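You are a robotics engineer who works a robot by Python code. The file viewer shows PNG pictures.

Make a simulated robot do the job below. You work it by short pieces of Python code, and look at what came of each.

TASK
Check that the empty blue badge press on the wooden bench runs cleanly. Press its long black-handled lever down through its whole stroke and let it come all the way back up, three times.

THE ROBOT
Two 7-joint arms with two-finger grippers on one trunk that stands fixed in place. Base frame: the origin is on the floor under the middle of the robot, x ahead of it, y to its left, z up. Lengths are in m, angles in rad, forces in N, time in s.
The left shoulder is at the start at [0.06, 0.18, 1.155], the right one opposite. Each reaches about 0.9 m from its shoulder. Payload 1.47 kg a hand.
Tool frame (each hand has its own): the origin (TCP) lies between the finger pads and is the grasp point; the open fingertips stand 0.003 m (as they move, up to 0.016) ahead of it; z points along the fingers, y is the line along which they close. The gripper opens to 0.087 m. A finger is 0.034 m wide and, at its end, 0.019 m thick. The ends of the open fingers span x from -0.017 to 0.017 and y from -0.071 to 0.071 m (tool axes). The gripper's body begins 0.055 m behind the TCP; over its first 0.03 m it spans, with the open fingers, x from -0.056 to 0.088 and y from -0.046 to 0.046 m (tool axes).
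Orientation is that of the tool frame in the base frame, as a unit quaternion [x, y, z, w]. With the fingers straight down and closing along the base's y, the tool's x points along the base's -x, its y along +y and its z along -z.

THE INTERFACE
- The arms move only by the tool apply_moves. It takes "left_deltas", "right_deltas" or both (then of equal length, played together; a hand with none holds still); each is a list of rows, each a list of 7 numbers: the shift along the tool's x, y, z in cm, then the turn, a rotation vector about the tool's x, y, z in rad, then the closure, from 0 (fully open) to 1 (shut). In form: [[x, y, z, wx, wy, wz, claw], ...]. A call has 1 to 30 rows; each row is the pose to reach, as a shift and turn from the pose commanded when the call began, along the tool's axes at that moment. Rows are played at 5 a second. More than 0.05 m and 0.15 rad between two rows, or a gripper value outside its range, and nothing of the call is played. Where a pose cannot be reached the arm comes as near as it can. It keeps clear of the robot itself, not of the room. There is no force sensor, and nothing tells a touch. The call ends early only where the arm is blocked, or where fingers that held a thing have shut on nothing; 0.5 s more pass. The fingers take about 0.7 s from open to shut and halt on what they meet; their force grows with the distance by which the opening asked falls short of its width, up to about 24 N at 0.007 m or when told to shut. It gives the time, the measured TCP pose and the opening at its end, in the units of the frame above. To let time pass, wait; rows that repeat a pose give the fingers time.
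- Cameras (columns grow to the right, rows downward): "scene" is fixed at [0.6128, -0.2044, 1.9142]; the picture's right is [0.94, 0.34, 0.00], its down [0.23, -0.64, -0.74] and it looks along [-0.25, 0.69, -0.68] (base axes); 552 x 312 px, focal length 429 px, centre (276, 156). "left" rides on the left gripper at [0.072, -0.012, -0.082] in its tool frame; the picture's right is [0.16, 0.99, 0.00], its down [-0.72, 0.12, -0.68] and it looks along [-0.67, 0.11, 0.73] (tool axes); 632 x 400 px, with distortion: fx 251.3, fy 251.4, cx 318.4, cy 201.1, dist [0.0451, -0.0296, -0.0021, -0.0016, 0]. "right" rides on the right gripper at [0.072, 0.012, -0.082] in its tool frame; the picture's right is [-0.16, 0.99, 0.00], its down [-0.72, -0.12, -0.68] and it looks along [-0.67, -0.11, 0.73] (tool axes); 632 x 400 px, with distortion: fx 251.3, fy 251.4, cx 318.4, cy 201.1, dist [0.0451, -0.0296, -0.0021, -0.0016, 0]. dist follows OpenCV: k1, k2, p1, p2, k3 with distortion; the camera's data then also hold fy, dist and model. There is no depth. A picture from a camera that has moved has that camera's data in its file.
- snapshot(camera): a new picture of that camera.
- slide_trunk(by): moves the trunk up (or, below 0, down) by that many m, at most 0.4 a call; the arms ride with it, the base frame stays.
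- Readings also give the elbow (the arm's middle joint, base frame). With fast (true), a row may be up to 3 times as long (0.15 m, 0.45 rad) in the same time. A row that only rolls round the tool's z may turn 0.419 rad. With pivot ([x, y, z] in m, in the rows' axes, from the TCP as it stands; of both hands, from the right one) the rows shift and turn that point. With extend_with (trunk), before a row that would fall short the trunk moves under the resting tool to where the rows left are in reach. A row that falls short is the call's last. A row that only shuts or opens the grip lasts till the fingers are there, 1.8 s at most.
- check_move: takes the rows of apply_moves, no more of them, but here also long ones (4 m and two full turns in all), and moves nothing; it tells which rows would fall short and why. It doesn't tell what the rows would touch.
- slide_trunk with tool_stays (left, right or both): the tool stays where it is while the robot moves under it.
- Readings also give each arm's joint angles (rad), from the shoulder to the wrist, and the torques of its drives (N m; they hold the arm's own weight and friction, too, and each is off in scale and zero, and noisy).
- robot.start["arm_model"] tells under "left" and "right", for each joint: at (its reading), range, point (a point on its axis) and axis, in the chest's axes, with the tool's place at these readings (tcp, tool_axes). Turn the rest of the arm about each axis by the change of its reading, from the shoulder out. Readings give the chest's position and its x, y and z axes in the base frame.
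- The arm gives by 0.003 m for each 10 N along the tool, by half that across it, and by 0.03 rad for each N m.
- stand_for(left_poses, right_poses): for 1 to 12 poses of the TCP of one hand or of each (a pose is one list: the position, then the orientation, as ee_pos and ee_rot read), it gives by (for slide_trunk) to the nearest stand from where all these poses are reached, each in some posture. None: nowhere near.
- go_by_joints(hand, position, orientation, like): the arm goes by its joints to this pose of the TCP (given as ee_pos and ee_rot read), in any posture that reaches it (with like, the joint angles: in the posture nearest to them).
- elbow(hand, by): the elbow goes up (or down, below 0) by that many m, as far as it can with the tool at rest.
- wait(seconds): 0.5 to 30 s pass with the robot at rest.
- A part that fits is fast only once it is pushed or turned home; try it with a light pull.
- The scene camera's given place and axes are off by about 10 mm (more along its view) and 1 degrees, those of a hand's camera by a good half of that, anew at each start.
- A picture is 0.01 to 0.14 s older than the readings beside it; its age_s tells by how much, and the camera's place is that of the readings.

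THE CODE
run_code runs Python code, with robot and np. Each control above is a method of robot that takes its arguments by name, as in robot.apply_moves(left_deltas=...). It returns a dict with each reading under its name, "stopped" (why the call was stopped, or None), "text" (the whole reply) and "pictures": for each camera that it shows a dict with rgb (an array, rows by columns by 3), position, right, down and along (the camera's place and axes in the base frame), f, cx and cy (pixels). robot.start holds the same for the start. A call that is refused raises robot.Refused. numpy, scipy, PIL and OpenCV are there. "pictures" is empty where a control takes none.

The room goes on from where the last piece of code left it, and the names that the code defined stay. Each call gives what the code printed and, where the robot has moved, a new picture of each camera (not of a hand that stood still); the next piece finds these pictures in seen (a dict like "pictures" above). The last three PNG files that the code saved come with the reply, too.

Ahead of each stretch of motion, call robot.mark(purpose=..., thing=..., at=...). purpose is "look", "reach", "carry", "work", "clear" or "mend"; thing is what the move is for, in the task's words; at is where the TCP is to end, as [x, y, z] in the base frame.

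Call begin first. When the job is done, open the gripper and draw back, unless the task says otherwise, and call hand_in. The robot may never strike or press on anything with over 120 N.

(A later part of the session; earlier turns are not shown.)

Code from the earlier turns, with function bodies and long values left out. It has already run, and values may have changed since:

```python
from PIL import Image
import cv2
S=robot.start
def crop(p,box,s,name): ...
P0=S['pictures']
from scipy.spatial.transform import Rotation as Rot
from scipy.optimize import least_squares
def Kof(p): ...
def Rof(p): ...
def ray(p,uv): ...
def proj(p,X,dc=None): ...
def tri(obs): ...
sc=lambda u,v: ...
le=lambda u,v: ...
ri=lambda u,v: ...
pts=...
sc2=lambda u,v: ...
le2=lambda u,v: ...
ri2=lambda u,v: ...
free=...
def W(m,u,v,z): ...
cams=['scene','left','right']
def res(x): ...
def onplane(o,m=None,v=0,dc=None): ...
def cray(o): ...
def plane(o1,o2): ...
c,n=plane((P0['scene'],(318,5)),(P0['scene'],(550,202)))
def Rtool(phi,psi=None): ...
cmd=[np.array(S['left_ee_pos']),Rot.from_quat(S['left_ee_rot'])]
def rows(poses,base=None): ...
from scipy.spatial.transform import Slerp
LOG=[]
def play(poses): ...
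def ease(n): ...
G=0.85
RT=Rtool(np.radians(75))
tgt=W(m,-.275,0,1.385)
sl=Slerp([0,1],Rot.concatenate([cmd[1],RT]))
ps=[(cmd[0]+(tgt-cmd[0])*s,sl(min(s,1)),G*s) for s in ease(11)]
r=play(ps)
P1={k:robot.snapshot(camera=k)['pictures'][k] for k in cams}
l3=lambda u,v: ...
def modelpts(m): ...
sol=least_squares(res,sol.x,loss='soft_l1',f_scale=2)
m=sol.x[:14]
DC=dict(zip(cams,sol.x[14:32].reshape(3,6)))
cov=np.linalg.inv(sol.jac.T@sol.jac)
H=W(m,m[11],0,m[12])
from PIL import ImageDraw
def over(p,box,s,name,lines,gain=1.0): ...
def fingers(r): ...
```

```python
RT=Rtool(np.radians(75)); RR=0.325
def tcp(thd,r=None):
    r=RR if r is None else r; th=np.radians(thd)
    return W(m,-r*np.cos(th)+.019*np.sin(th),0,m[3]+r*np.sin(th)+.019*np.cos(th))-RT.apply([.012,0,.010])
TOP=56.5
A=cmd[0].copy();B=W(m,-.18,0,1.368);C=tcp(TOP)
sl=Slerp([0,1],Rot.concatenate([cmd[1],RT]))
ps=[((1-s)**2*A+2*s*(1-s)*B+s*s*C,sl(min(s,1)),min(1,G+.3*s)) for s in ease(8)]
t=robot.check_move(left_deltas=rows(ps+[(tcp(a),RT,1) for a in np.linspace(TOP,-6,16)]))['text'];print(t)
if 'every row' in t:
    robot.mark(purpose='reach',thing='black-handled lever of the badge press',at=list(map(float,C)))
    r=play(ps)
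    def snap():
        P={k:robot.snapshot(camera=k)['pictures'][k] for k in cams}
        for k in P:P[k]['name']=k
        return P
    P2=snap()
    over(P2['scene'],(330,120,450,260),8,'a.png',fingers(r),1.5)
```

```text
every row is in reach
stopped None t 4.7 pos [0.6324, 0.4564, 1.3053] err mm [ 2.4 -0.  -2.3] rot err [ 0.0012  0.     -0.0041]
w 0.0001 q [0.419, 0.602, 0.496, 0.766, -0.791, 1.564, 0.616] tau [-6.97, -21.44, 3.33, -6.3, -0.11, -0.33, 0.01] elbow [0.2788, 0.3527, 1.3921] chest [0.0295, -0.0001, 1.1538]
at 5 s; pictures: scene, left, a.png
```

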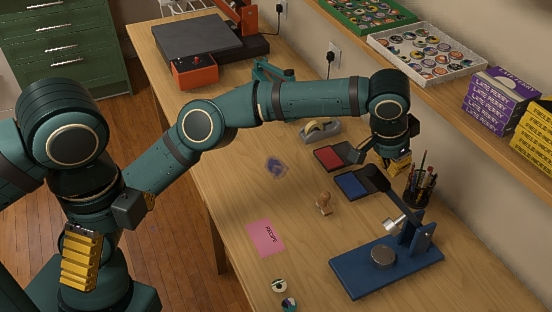

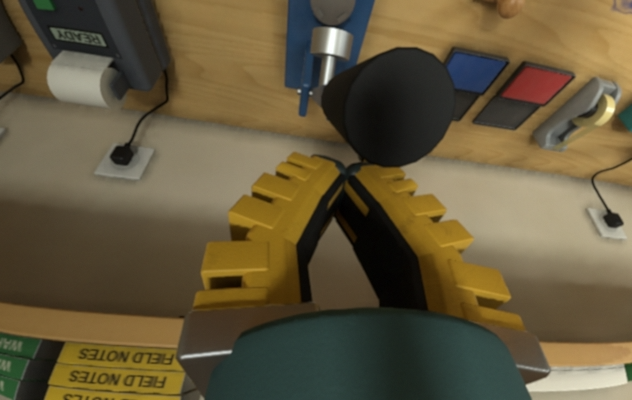

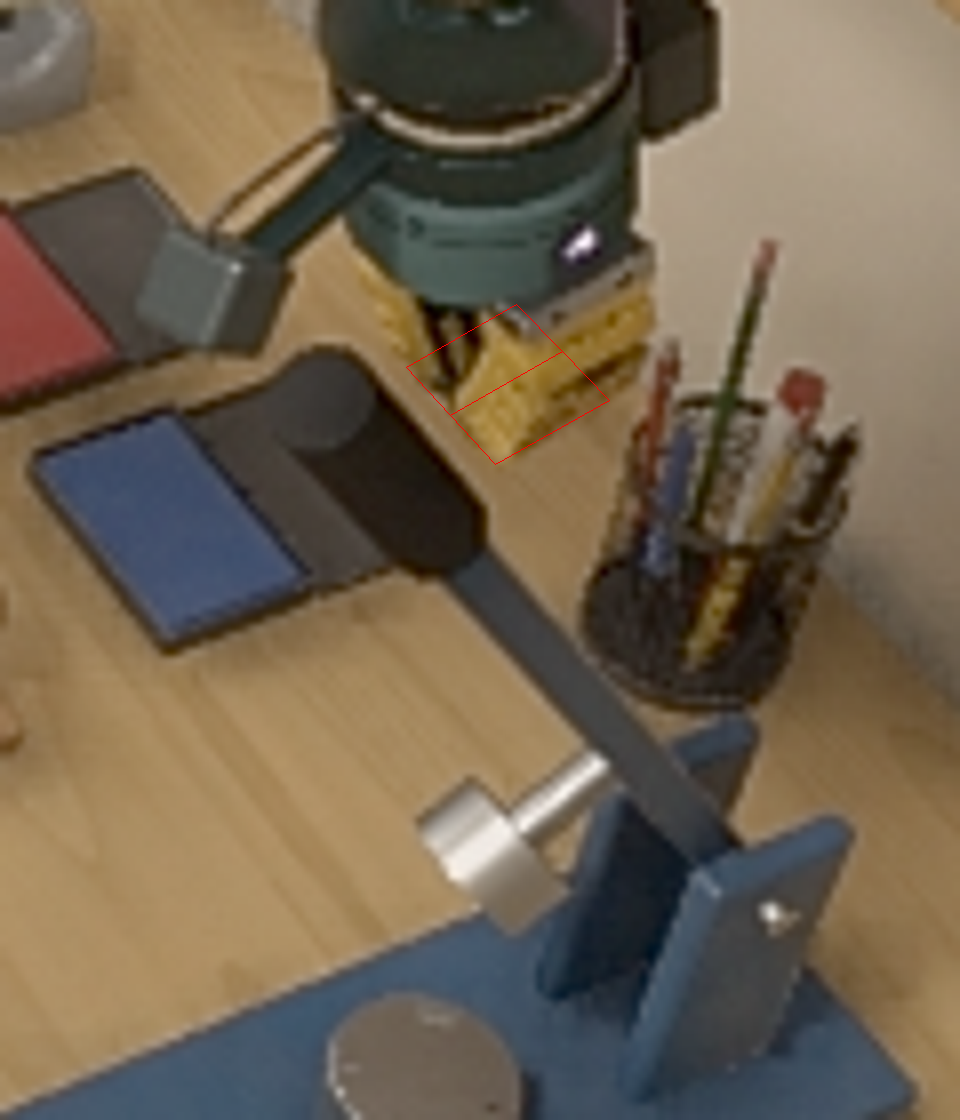

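```python
def LV(m,th,al,pe,v=0): return W(m,-al*np.cos(th)+pe*np.sin(th),v,m[3]+al*np.sin(th)+pe*np.cos(th))
print('pred hend',proj(P2['left'],H,DC['left']),'depth',(H-P2['left']['position'])@P2['left']['along'])
pts['hend'].append((P2['left'],np.array([398.5,107.])))
sol2=least_squares(res,sol.x,loss='soft_l1',f_scale=2)
m2=sol2.x[:14];print(m2.round(4));print(sol2.x[14:32].reshape(3,6).round(4));H2=W(m2,m2[11],0,m2[12]);print(H2,H)
pe=np.array(r['left_ee_pos']);Re=Rot.from_quat(r['left_ee_rot'])
print('hend in tool',Re.inv().apply(H2-pe),Re.inv().apply(H-pe))
an=np.linspace(0,2*np.pi,40)
def wire(th,m):
    ud=-m[8];L=np.hypot(m[11],m[12]-m[3])
    return [[LV(m,th,L,.014*np.cos(a),.014*np.sin(a)) for a in an],[LV(m,th,L-.09,.014*np.cos(a),.014*np.sin(a)) for a in an],
     [LV(m,th,ud+.028*np.cos(a),-.071,.028*np.sin(a)) for a in an],[LV(m,th,ud+.028*np.cos(a),-.046,.028*np.sin(a)) for a in an],
     [W(m,m[8]+.03*np.cos(a),.03*np.sin(a),m[9]) for a in an],[W(m,u,v,m[7]) for u,v in[(m[4],m[6]),(m[4],-m[6]),(m[5],-m[6]),(m[5],m[6]),(m[4],m[6])]]]
th0=np.arctan2(m[12]-m[3],-m[11])
over(P2['scene'],(320,150,460,305),7,'a.png',wire(th0,m),1.5)
over(P2['left'],(270,0,470,220),5,'b.png',wire(th0,m)+fingers(r),1.6)
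over(P0['left'],(280,100,400,270),6,'c.png',wire(th0,m),1.6)
```

```text
pred hend [[401.13624075 110.90345104]] depth 0.06390160763771524
[ 0.7389  0.5653  0.7799  1.0108 -0.2246  0.0688  0.0612  0.9037 -0.0988
  0.9371  0.0335 -0.2078  1.3082  0.8856]
[[-0.0001 -0.005   0.0035 -0.027   0.0119  0.0069]
 [-0.0092 -0.0036 -0.0008 -0.002  -0.0001  0.0032]
 [ 0.0022  0.0004  0.0012  0.0056 -0.0113  0.0046]]
[0.59122993 0.4192354  1.30817668] [0.59205839 0.41870888 1.30931752]
hend in tool [ 0.05275585  0.00286991 -0.01711846] [ 0.05225567  0.00190913 -0.01816336]
at 5 s; pictures: a.png, b.png, c.png
```

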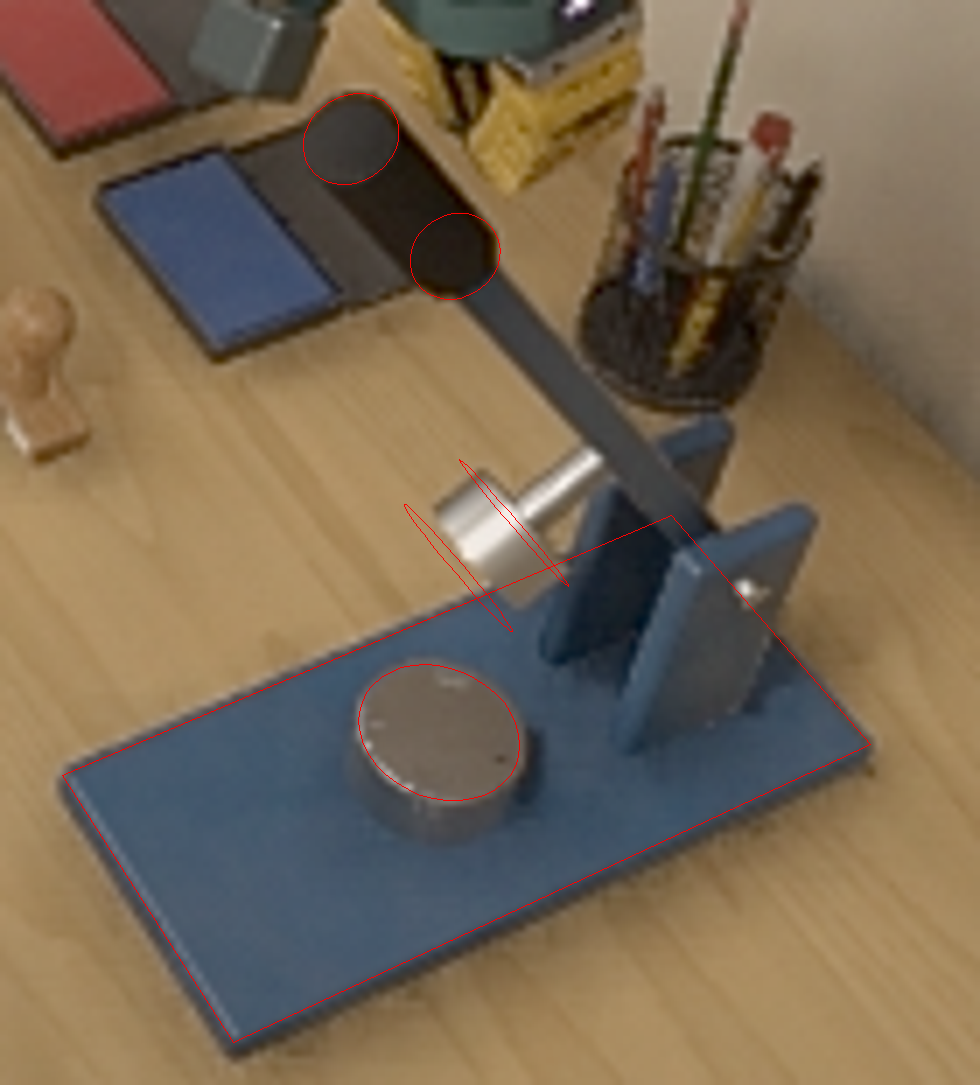

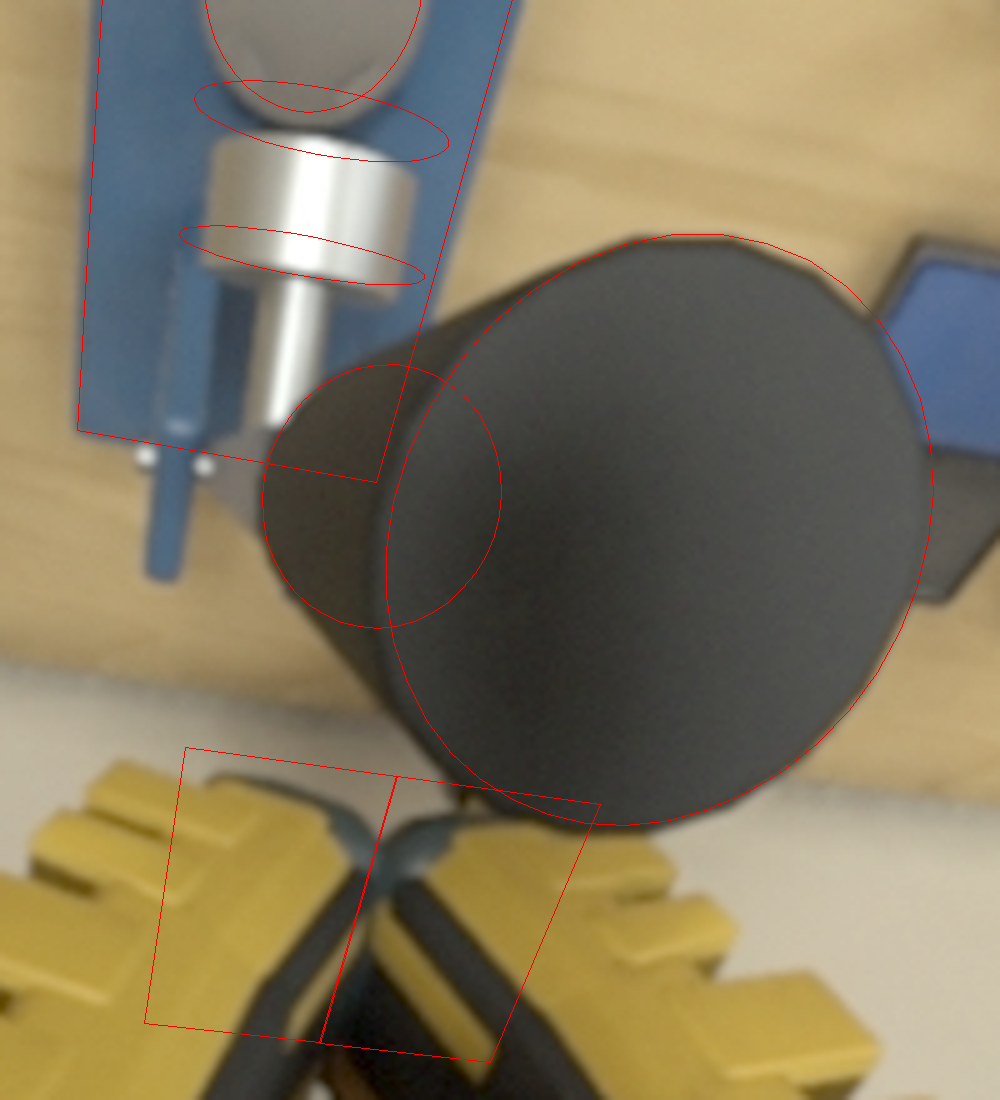

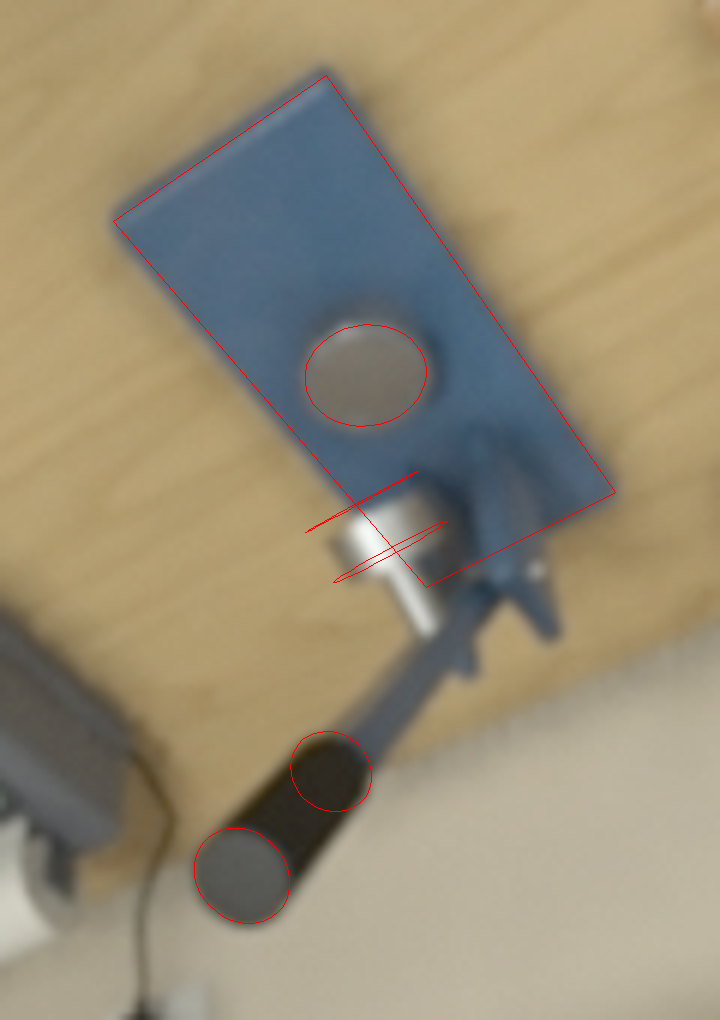

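```python
AM=S['arm_model']['left']
def fk_(q):
    R=np.eye(3);t=np.zeros(3);ax=[];pt=[]
    for i in range(7):
        a=R@np.array(AM['axis'][i]);p=R@np.array(AM['point'][i])+t;ax.append(a);pt.append(p)
        Ri=Rot.from_rotvec(a/np.linalg.norm(a)*(q[i]-AM['at'][i])).as_matrix();R=Ri@R;t=Ri@(t-p)+p
    T=R@np.array(AM['tcp'])+t
    return T,np.array([np.cross(a,T-p) for a,p in zip(ax,pt)])
def arc(a,b,n): return [(tcp(a+(b-a)*s),RT,1) for s in ease(n)]
robot.mark(purpose='work',thing='black-handled lever of the badge press',at=list(map(float,tcp(2))))
r=play(arc(TOP,2,15))
print(fk_(r['left_joint angles'])[1].round(3))
P3=snap()
over(P3['scene'],(280,180,460,312),6,'a.png',wire(np.radians(2),m)+fingers(r),1.5)
over(P3['scene'],(280,180,460,312),6,'b.png',[],1.5)
over(P3['right'],(420,60,600,220),6,'c.png',[],1.4)
```

```text
stopped None t 7.9 pos [0.5162, 0.3422, 1.0548] err mm [ 0.1 -1.  -1.6] rot err [-0.0014  0.0011 -0.0037]
w 0.0001 q [0.539, 0.377, 0.394, 1.972, -0.986, 0.768, 1.283] tau [-4.88, -14.27, 3.42, -4.13, 0.11, 0.06, 0.04] elbow [0.2075, 0.3576, 1.4338] chest [0.0301, -0.0007, 1.1553]
[[-0.187  0.429 -0.157]
 [-0.032 -0.185 -0.452]
 [ 0.181 -0.401  0.175]
 [-0.338 -0.207 -0.264]
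 [-0.061 -0.114 -0.033]
 [-0.168  0.093 -0.014]
 [-0.     0.     0.   ]]
at 8 s; pictures: scene, left, a.png, b.png, c.png
```

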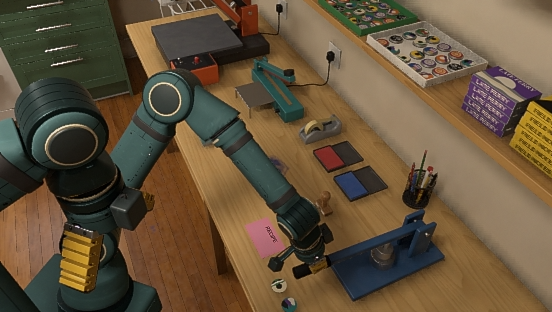

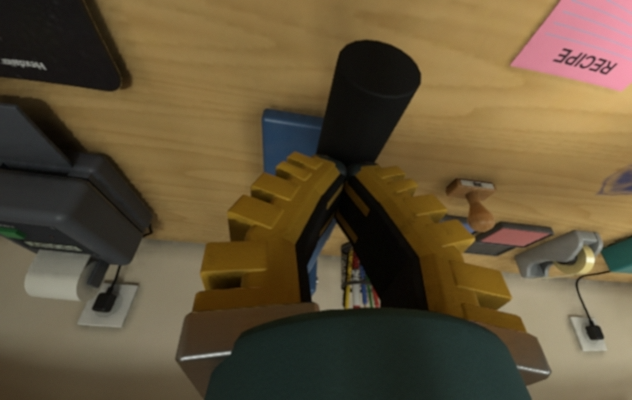

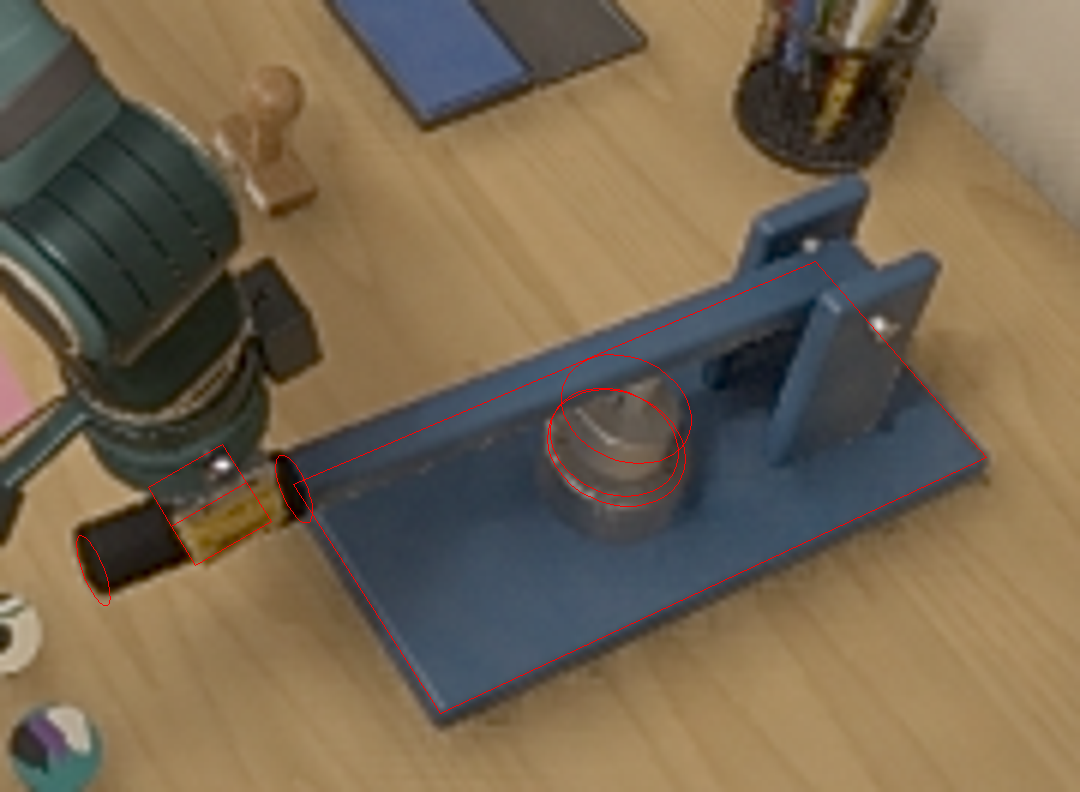

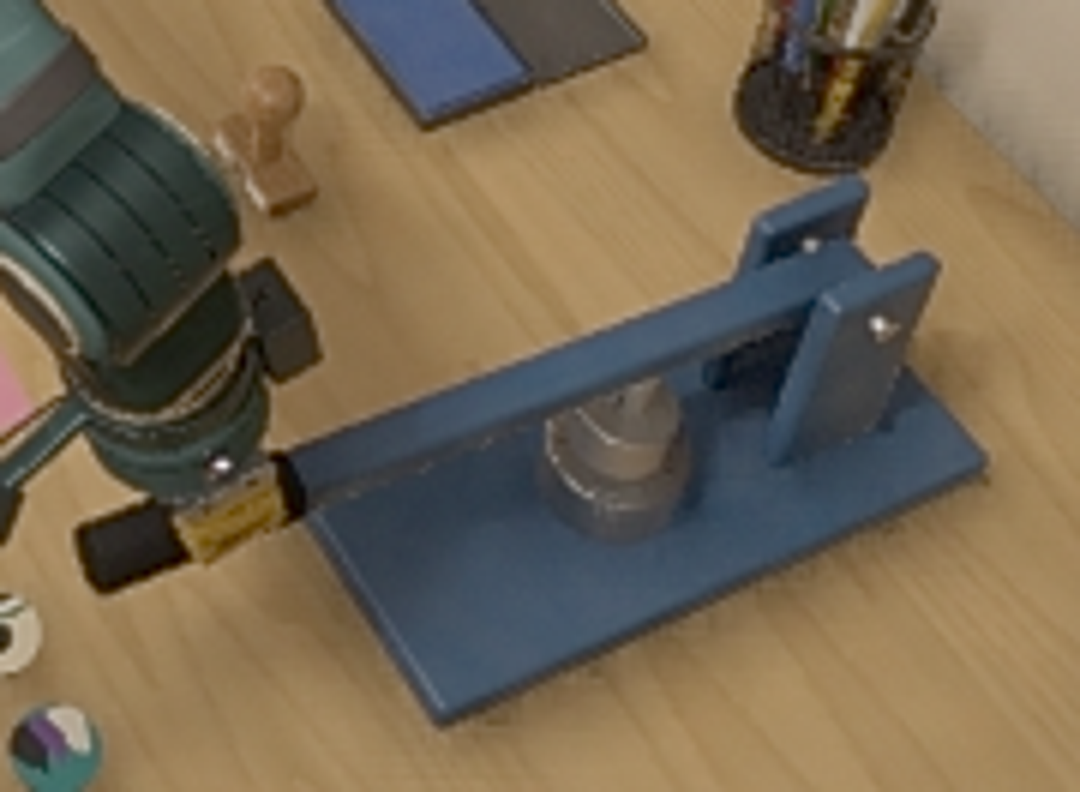

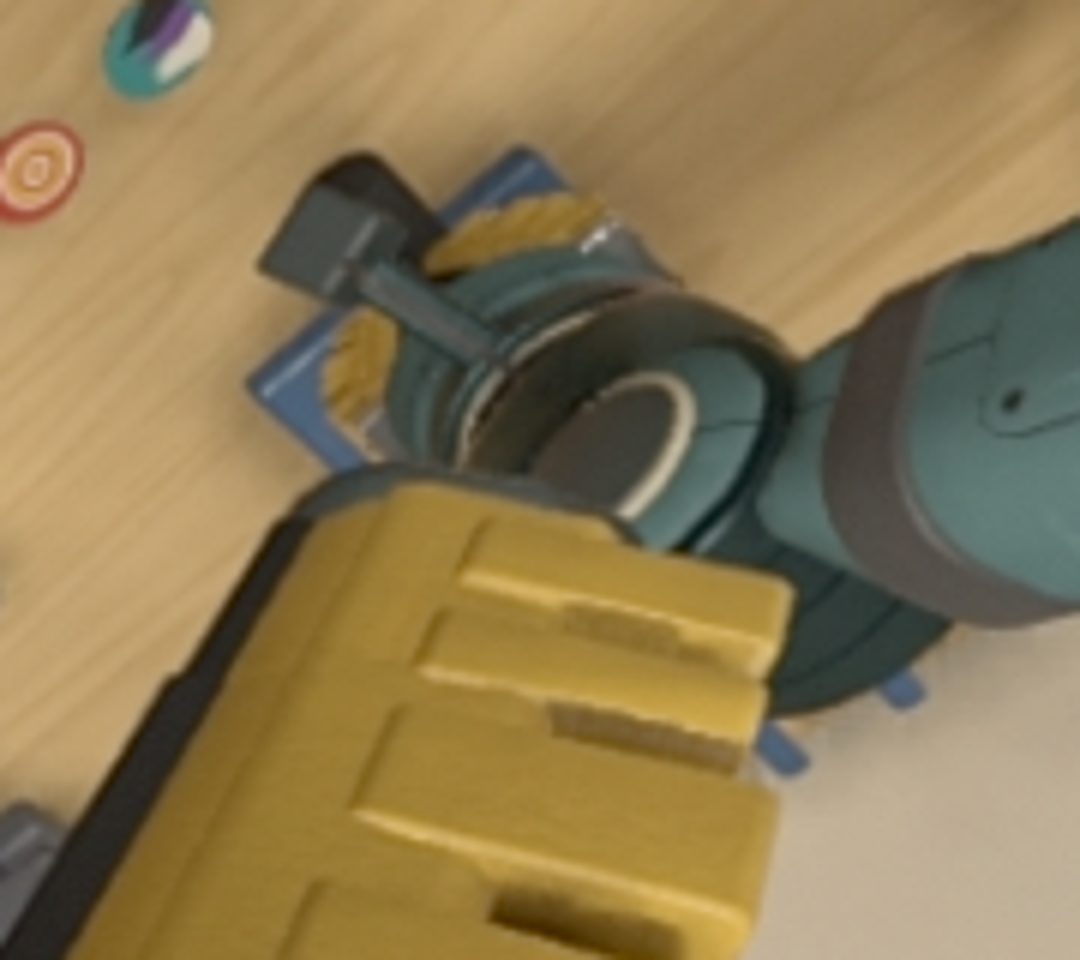

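```python
robot.mark(purpose='work',thing='black-handled lever of the badge press',at=list(map(float,tcp(-1))))
r=play(arc(2,-1,3))
P4=snap()
over(P4['scene'],(280,180,460,312),6,'a.png',wire(np.radians(0),m)+fingers(r),1.5)
over(P4['scene'],(280,180,460,312),6,'b.png',[],1.5)
```

```text
stopped None t 8.8 pos [0.5166, 0.3413, 1.0391] err mm [ 1.3 -1.1 -0.3] rot err [-0.0014  0.0011 -0.0037]
w 0.0001 q [0.529, 0.405, 0.37, 1.986, -1.028, 0.738, 1.325] tau [-5.15, -14.91, 3.69, -5.1, -0.04, -0.35, 0.03] elbow [0.2179, 0.3624, 1.4279] chest [0.0297, -0.0007, 1.1553]
at 9 s; pictures: scene, left, a.png, b.png
```

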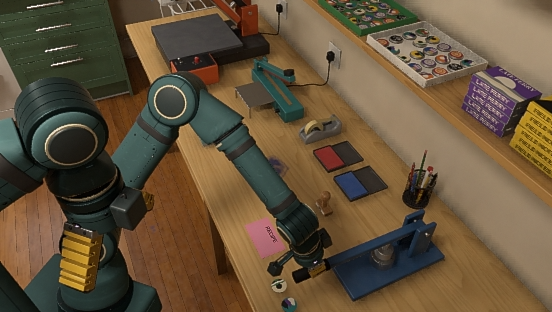

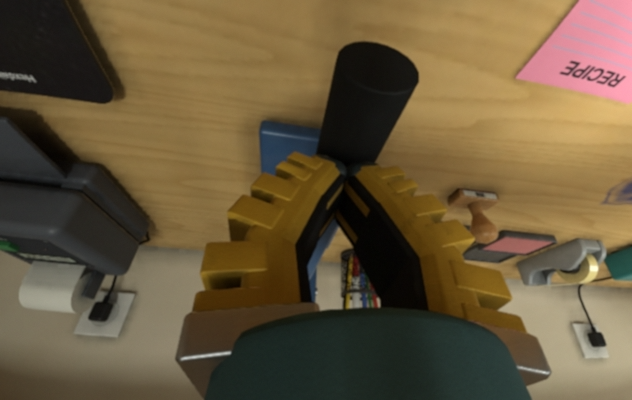

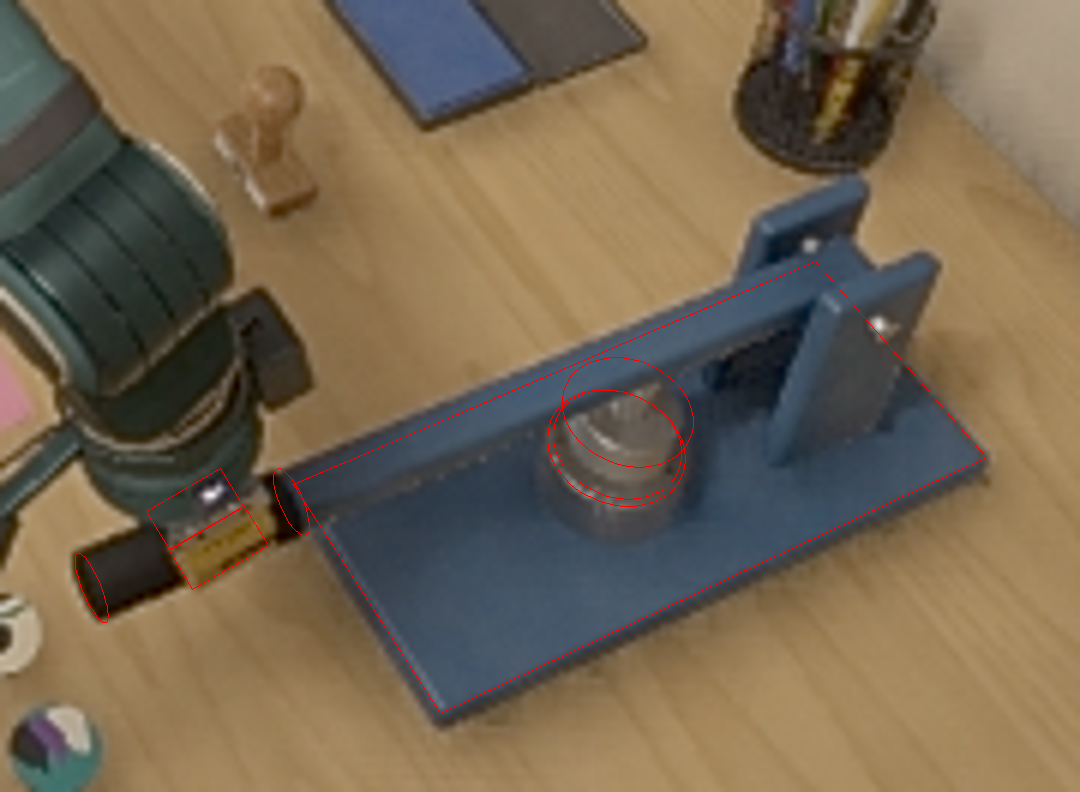

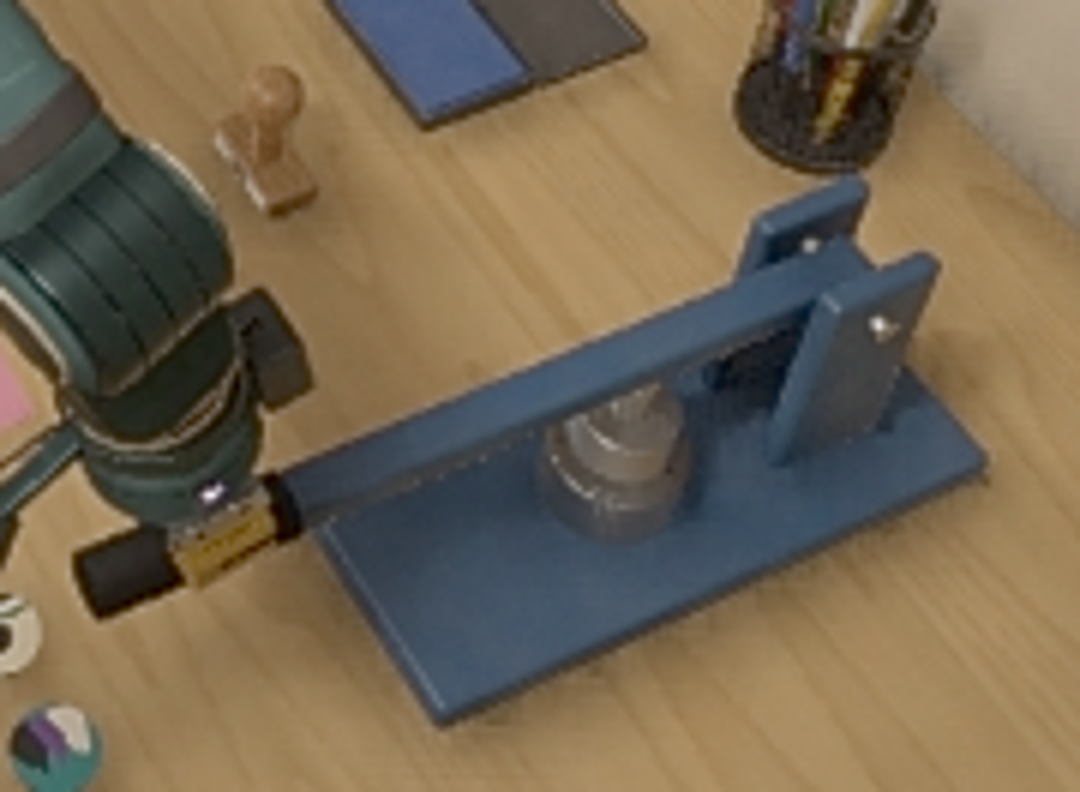

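```python
robot.mark(purpose='work',thing='black-handled lever of the badge press',at=list(map(float,tcp(-3))))
r=play(arc(-1,-3,2))
P5=snap()
over(P5['scene'],(280,180,460,312),6,'a.png',wire(np.radians(-2),m)+fingers(r),1.5)
over(P5['scene'],(280,180,460,312),6,'b.png',[],1.5)
```

```text
stopped None t 9.7 pos [0.5147, 0.3418, 1.0331] err mm [-0.4 -0.4  5. ] rot err [-0.0032  0.0004 -0.0035]
w 0.0001 q [0.524, 0.415, 0.36, 1.988, -1.045, 0.728, 1.34] tau [-3.82, -8.22, 2.98, -0.71, 0.78, -0.43, 0.07] elbow [0.2207, 0.3621, 1.4286] chest [0.0287, -0.0008, 1.1552]
at 10 s; pictures: scene, left, a.png, b.png
```

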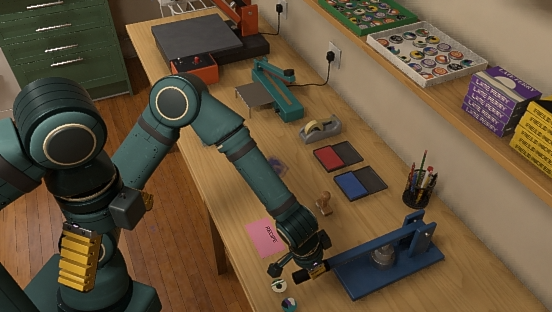

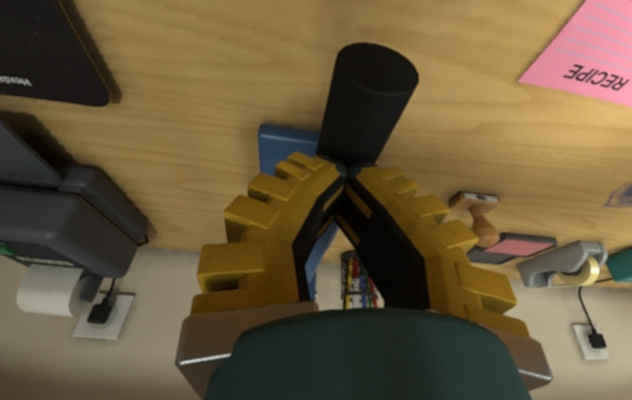

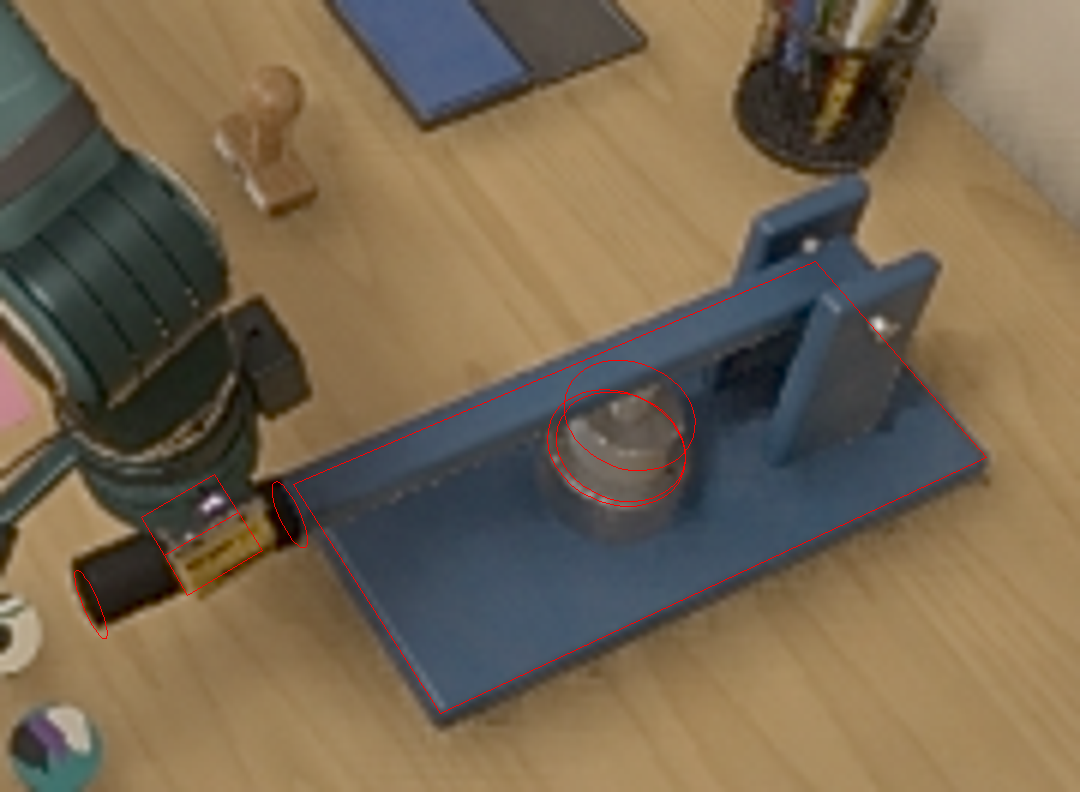

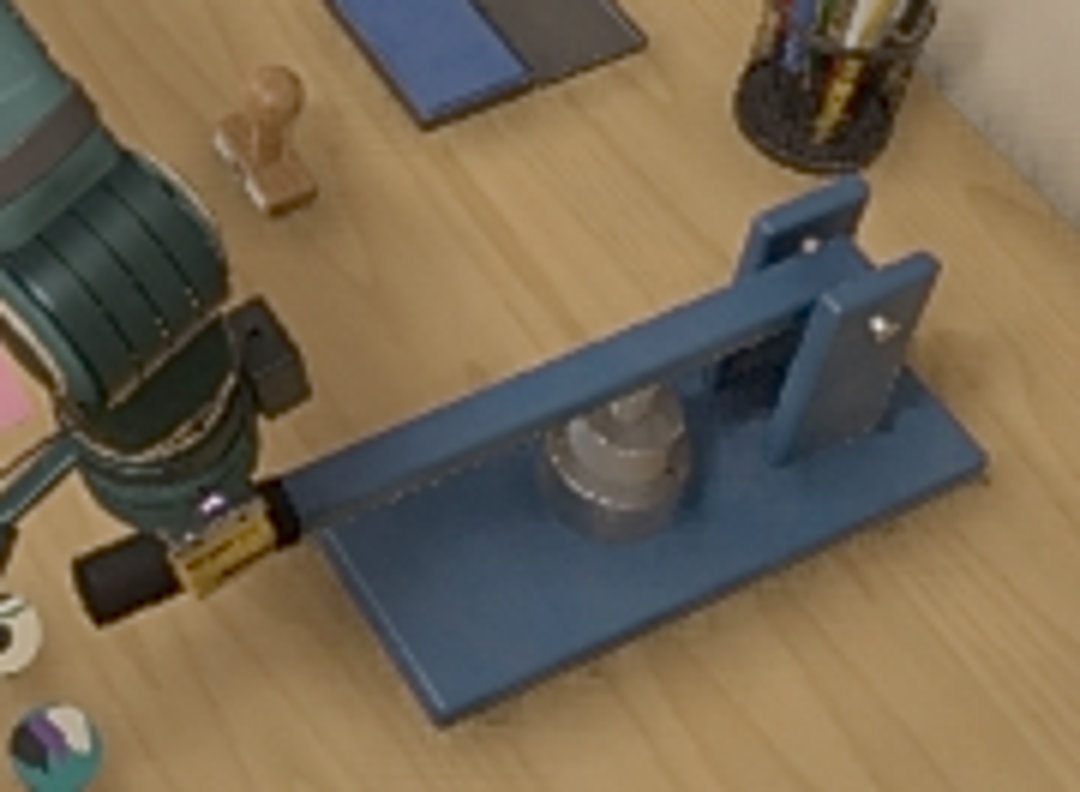

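```python
J=fk_(r['left_joint angles'])[1]
dt=np.array(LOG[-1][1]['left_joint torques'])-np.array(LOG[-2][1]['left_joint torques'])
print('added force',np.linalg.lstsq(J,dt,rcond=None)[0].round(1))
def avg(cam,n=8):
    ps=[robot.snapshot(camera=cam)['pictures'][cam] for i in range(n)];p=dict(ps[0]);p['rgb']=np.mean([q['rgb'] for q in ps],0).astype(np.uint8);p['name']=cam;return p
A5=avg('scene',4)
def die(th,rd=.0235,f=-.066,b=-.044): return [[LV(m,th,-m[8]+rd*np.cos(a),z,rd*np.sin(a)) for a in an] for z in(f,b)]+[[W(m,m[8]+.031*np.cos(a),.031*np.sin(a),m[9]) for a in an]]
over(A5,(360,210,415,278),14,'a.png',die(np.radians(-.6)),1.5)
over(P2['scene'],(360,210,415,278),14,'b.png',die(th0),1.5)
ims=[Image.fromarray((255*(p['rgb']/255.)**.7).astype(np.uint8)).crop((364,235,402,275)).resize((456,480),Image.LANCZOS) for p in (P3['scene'],P4['scene'],A5)]
Image.fromarray(np.hstack([np.array(i) for i in ims])).save('c.png')
```

```text
added force [ -1.   -3.3 -13.2]
at 10 s; pictures: a.png, b.png, c.png
```

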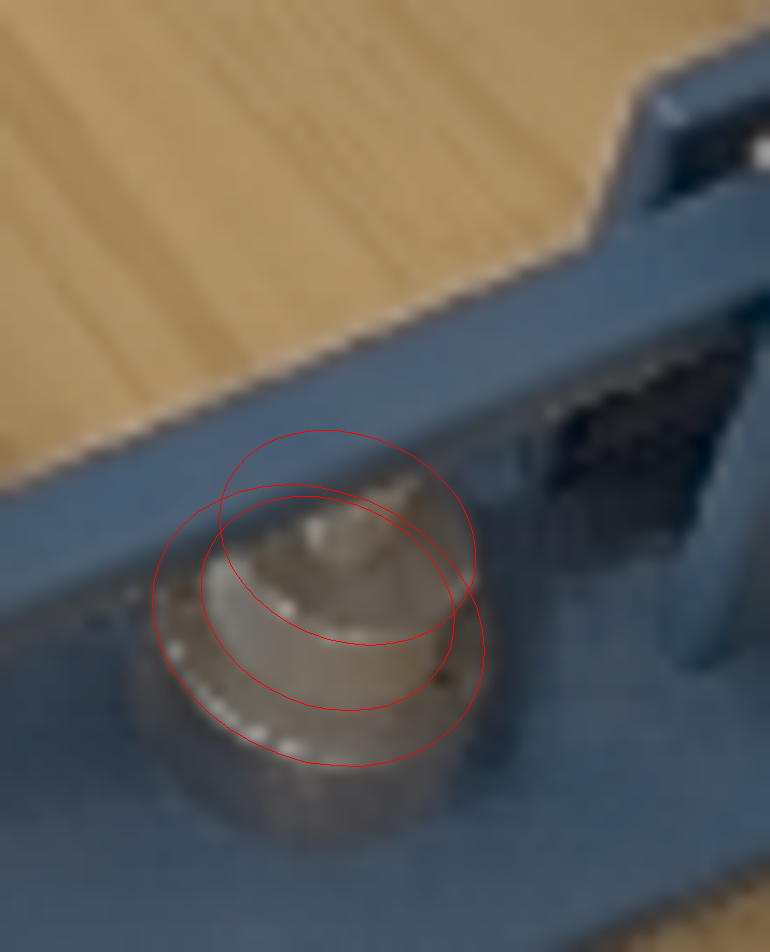

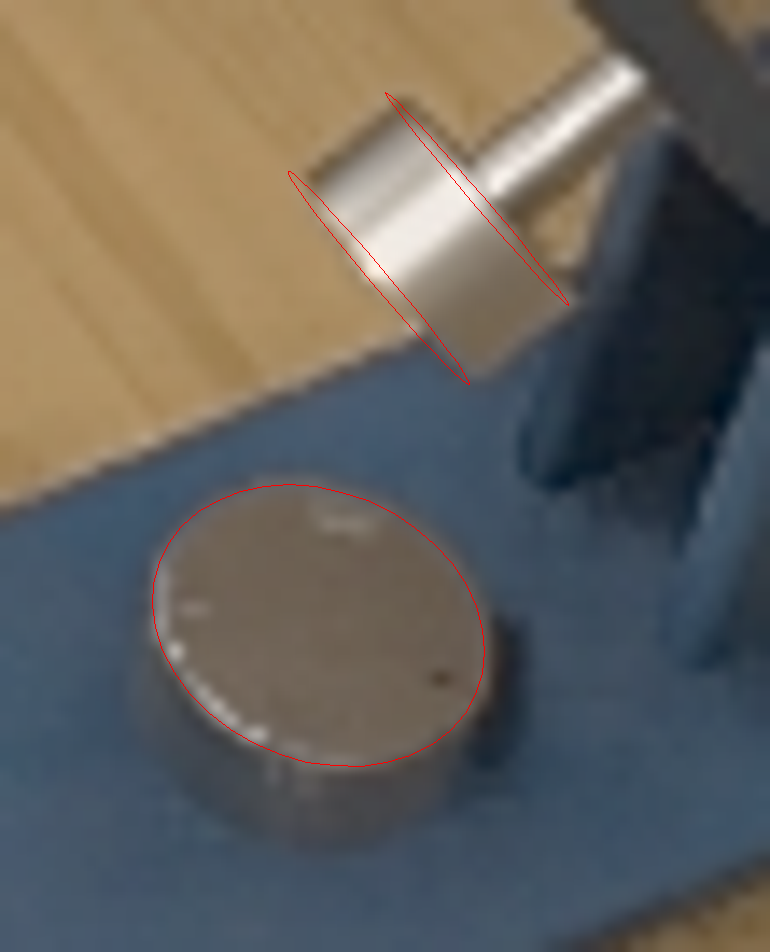

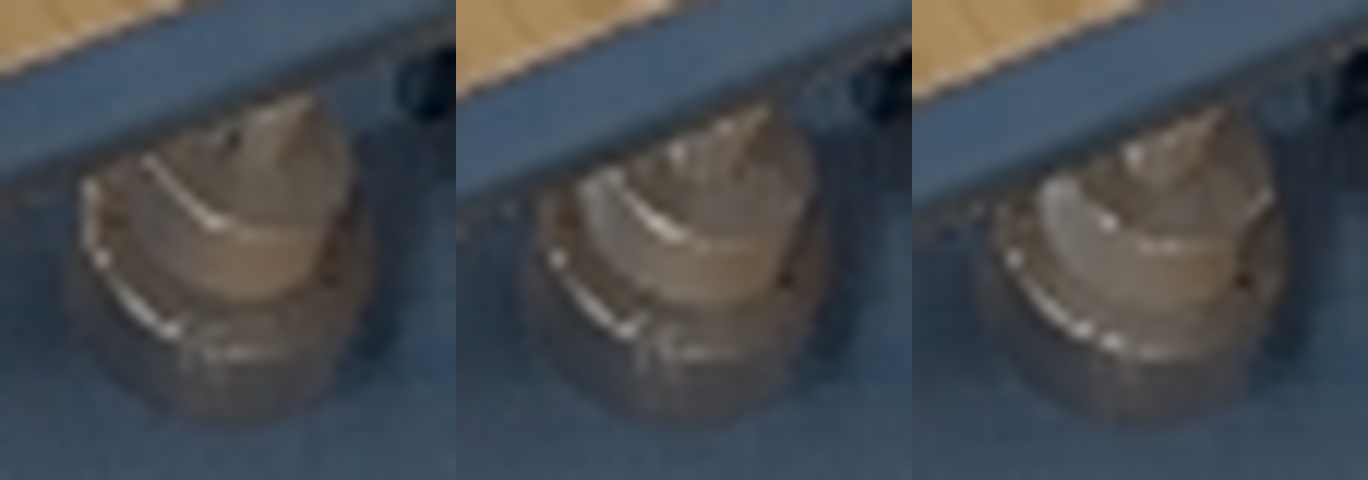

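```python
robot.mark(purpose='work',thing='black-handled lever of the badge press',at=list(map(float,tcp(-4.1))))
r=play(arc(-3,-4.1,1))
A6=avg('scene',4)
dt=np.array(LOG[-1][1]['left_joint torques'])-np.array(LOG[-3][1]['left_joint torques'])
print('added force',np.linalg.lstsq(J,dt,rcond=None)[0].round(1))
def shift(p,q,box):
    g=lambda p:cv2.cvtColor(p['rgb'],cv2.COLOR_RGB2GRAY).astype(np.float32)
    w=np.array([[1,0,box[0]],[0,1,box[1]]],np.float32)
    c,w=cv2.findTransformECC(g(p)[box[1]:box[3],box[0]:box[2]],g(q),w,cv2.MOTION_TRANSLATION,(3,100,1e-6),None,1)
    return (w[:,2]-box[:2]).round(2),round(c,3)
for a,b in((P3['scene'],P4['scene']),(P4['scene'],A5),(A5,A6)):
    print('handle',shift(a,b,(290,266,303,287)),'post',shift(a,b,(418,220,447,262)))
ims=[Image.fromarray((255*(p['rgb']/255.)**.7).astype(np.uint8)).crop((285,205,450,305)).resize((990,600),Image.LANCZOS) for p in (A5,A6)]
Image.fromarray(np.vstack([np.array(i) for i in ims])).save('c.png')
```

```text
stopped None t 10.4 pos [0.5148, 0.3435, 1.0314] err mm [-0.3  1.3  9.6] rot err [-0.0067 -0.0013 -0.0012]
w 0.0057 q [0.522, 0.419, 0.354, 1.99, -1.052, 0.724, 1.344] tau [-3.75, -2.8, 2.54, 1.82, 1.28, -1.13, 0.06] elbow [0.2221, 0.3619, 1.4234] chest [0.0282, -0.0009, 1.1541]
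added force [  1.5  -5.9 -24.4]
handle (array([-0.23,  4.1 ]), 0.991) post (array([ 0.01, -0.  ]), 0.999)
handle (array([-0.06,  1.15]), 0.993) post (array([0.  , 0.01]), 0.999)
handle (array([-0.02,  0.02]), 0.999) post (array([0.  , 0.01]), 1.0)
at 10 s; pictures: scene, left, c.png
```

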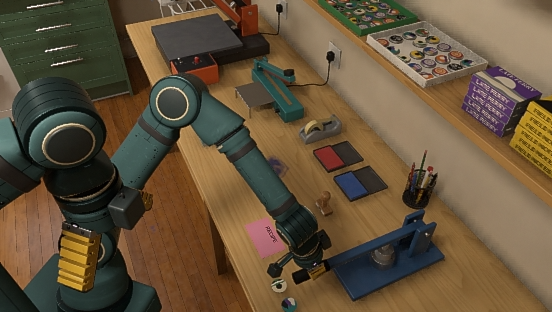

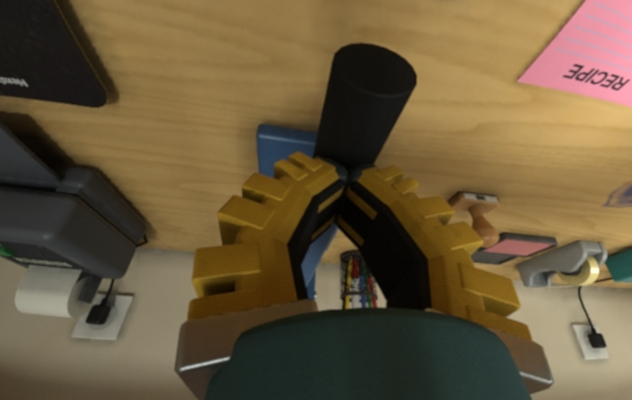

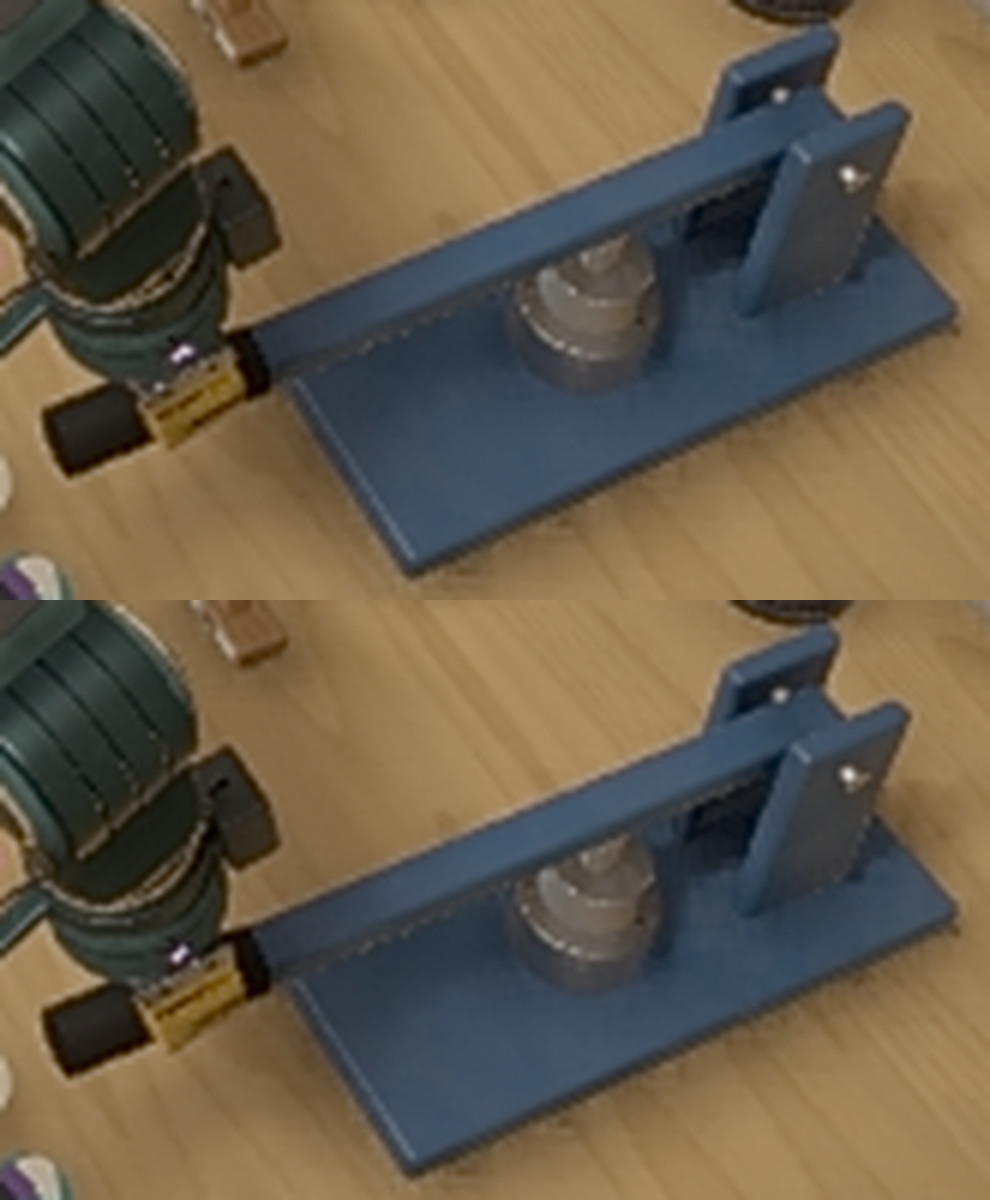

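```python
robot.mark(purpose='work',thing='black-handled lever of the badge press',at=list(map(float,tcp(TOP))))
r=play(arc(-4.1,TOP,15))
U1=avg('scene',2)
print('handle vs start',shift(P0['scene'],U1,(366,172,398,205)),'post',shift(P0['scene'],U1,(418,220,447,262)))
```

```text
stopped None t 13.7 pos [0.6302, 0.4565, 1.306] err mm [ 0.2  0.1 -1.6] rot err [ 0.0004  0.0019 -0.004 ]
w 0.0 q [0.401, 0.602, 0.459, 0.759, -0.768, 1.567, 0.607] tau [-6.61, -21.26, 3.28, -6.06, -0.22, -0.31, 0.04] elbow [0.2796, 0.3476, 1.3914] chest [0.03, -0.0001, 1.1548]
handle vs start (array([ 0.02, -0.11]), 0.982) post (array([-0.04, -0.01]), 0.988)
at 14 s; pictures: scene, left
```

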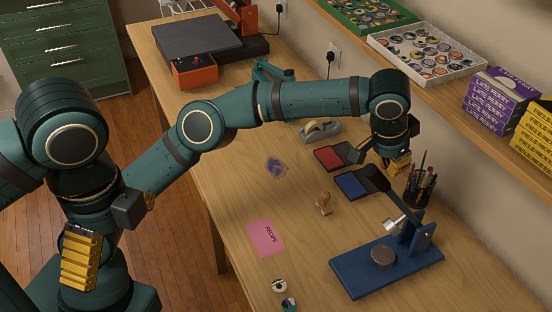

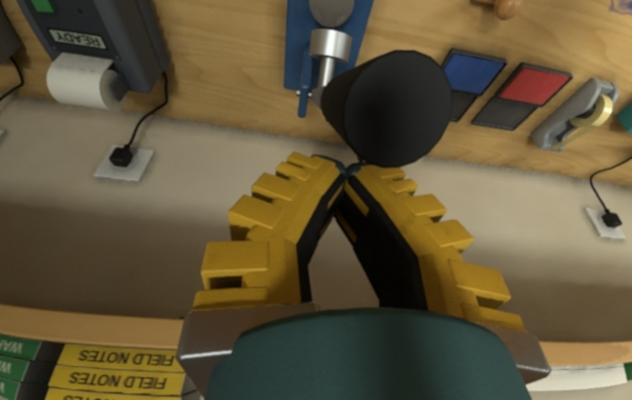

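```python
BOT=-2.8
def stroke():
    robot.mark(purpose='work',thing='black-handled lever of the badge press',at=list(map(float,tcp(BOT))))
    r=play(arc(TOP,BOT,15))
    D=avg('scene',1);s,c=shift(A6,D,(290,266,303,287));print('BOTTOM handle vs stop',s,c)
    crop(D,(285,205,450,305),6,'a.png')
    if r['stopped'] or abs(s[1])>.4: return False
    robot.mark(purpose='work',thing='black-handled lever of the badge press',at=list(map(float,tcp(TOP))))
    r=play(arc(BOT,TOP,15))
    U=avg('scene',1);print('TOP handle vs start',shift(P0['scene'],U,(366,172,398,205)),'post',shift(P0['scene'],U,(418,220,447,262)))
    return True
print(stroke())
```

```text
stopped None t 17.0 pos [0.5158, 0.3422, 1.035] err mm [0.7 0.  5.8] rot err [-0.0022 -0.0016 -0.0017]
w 0.0 q [0.538, 0.417, 0.375, 1.99, -1.054, 0.731, 1.346] tau [-4.45, -8.8, 2.86, -1.28, 0.56, -0.5, 0.04] elbow [0.2205, 0.3654, 1.4272] chest [0.03, -0.0011, 1.1542]
BOTTOM handle vs stop [ 0.05 -0.04] 0.998
stopped None t 20.4 pos [0.6304, 0.4566, 1.3063] err mm [ 0.4  0.2 -1.3] rot err [-0.0014  0.0011 -0.0037]
w 0.0 q [0.41, 0.6, 0.475, 0.768, -0.778, 1.566, 0.613] tau [-6.57, -21.14, 3.36, -5.97, -0.13, -0.32, 0.04] elbow [0.2809, 0.3485, 1.3943] chest [0.0308, 0.0013, 1.155]
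TOP handle vs start (array([ 0.02, -0.1 ]), 0.983) post (array([-0.03, -0.01]), 0.988)
True
at 20 s; pictures: scene, a.png
```

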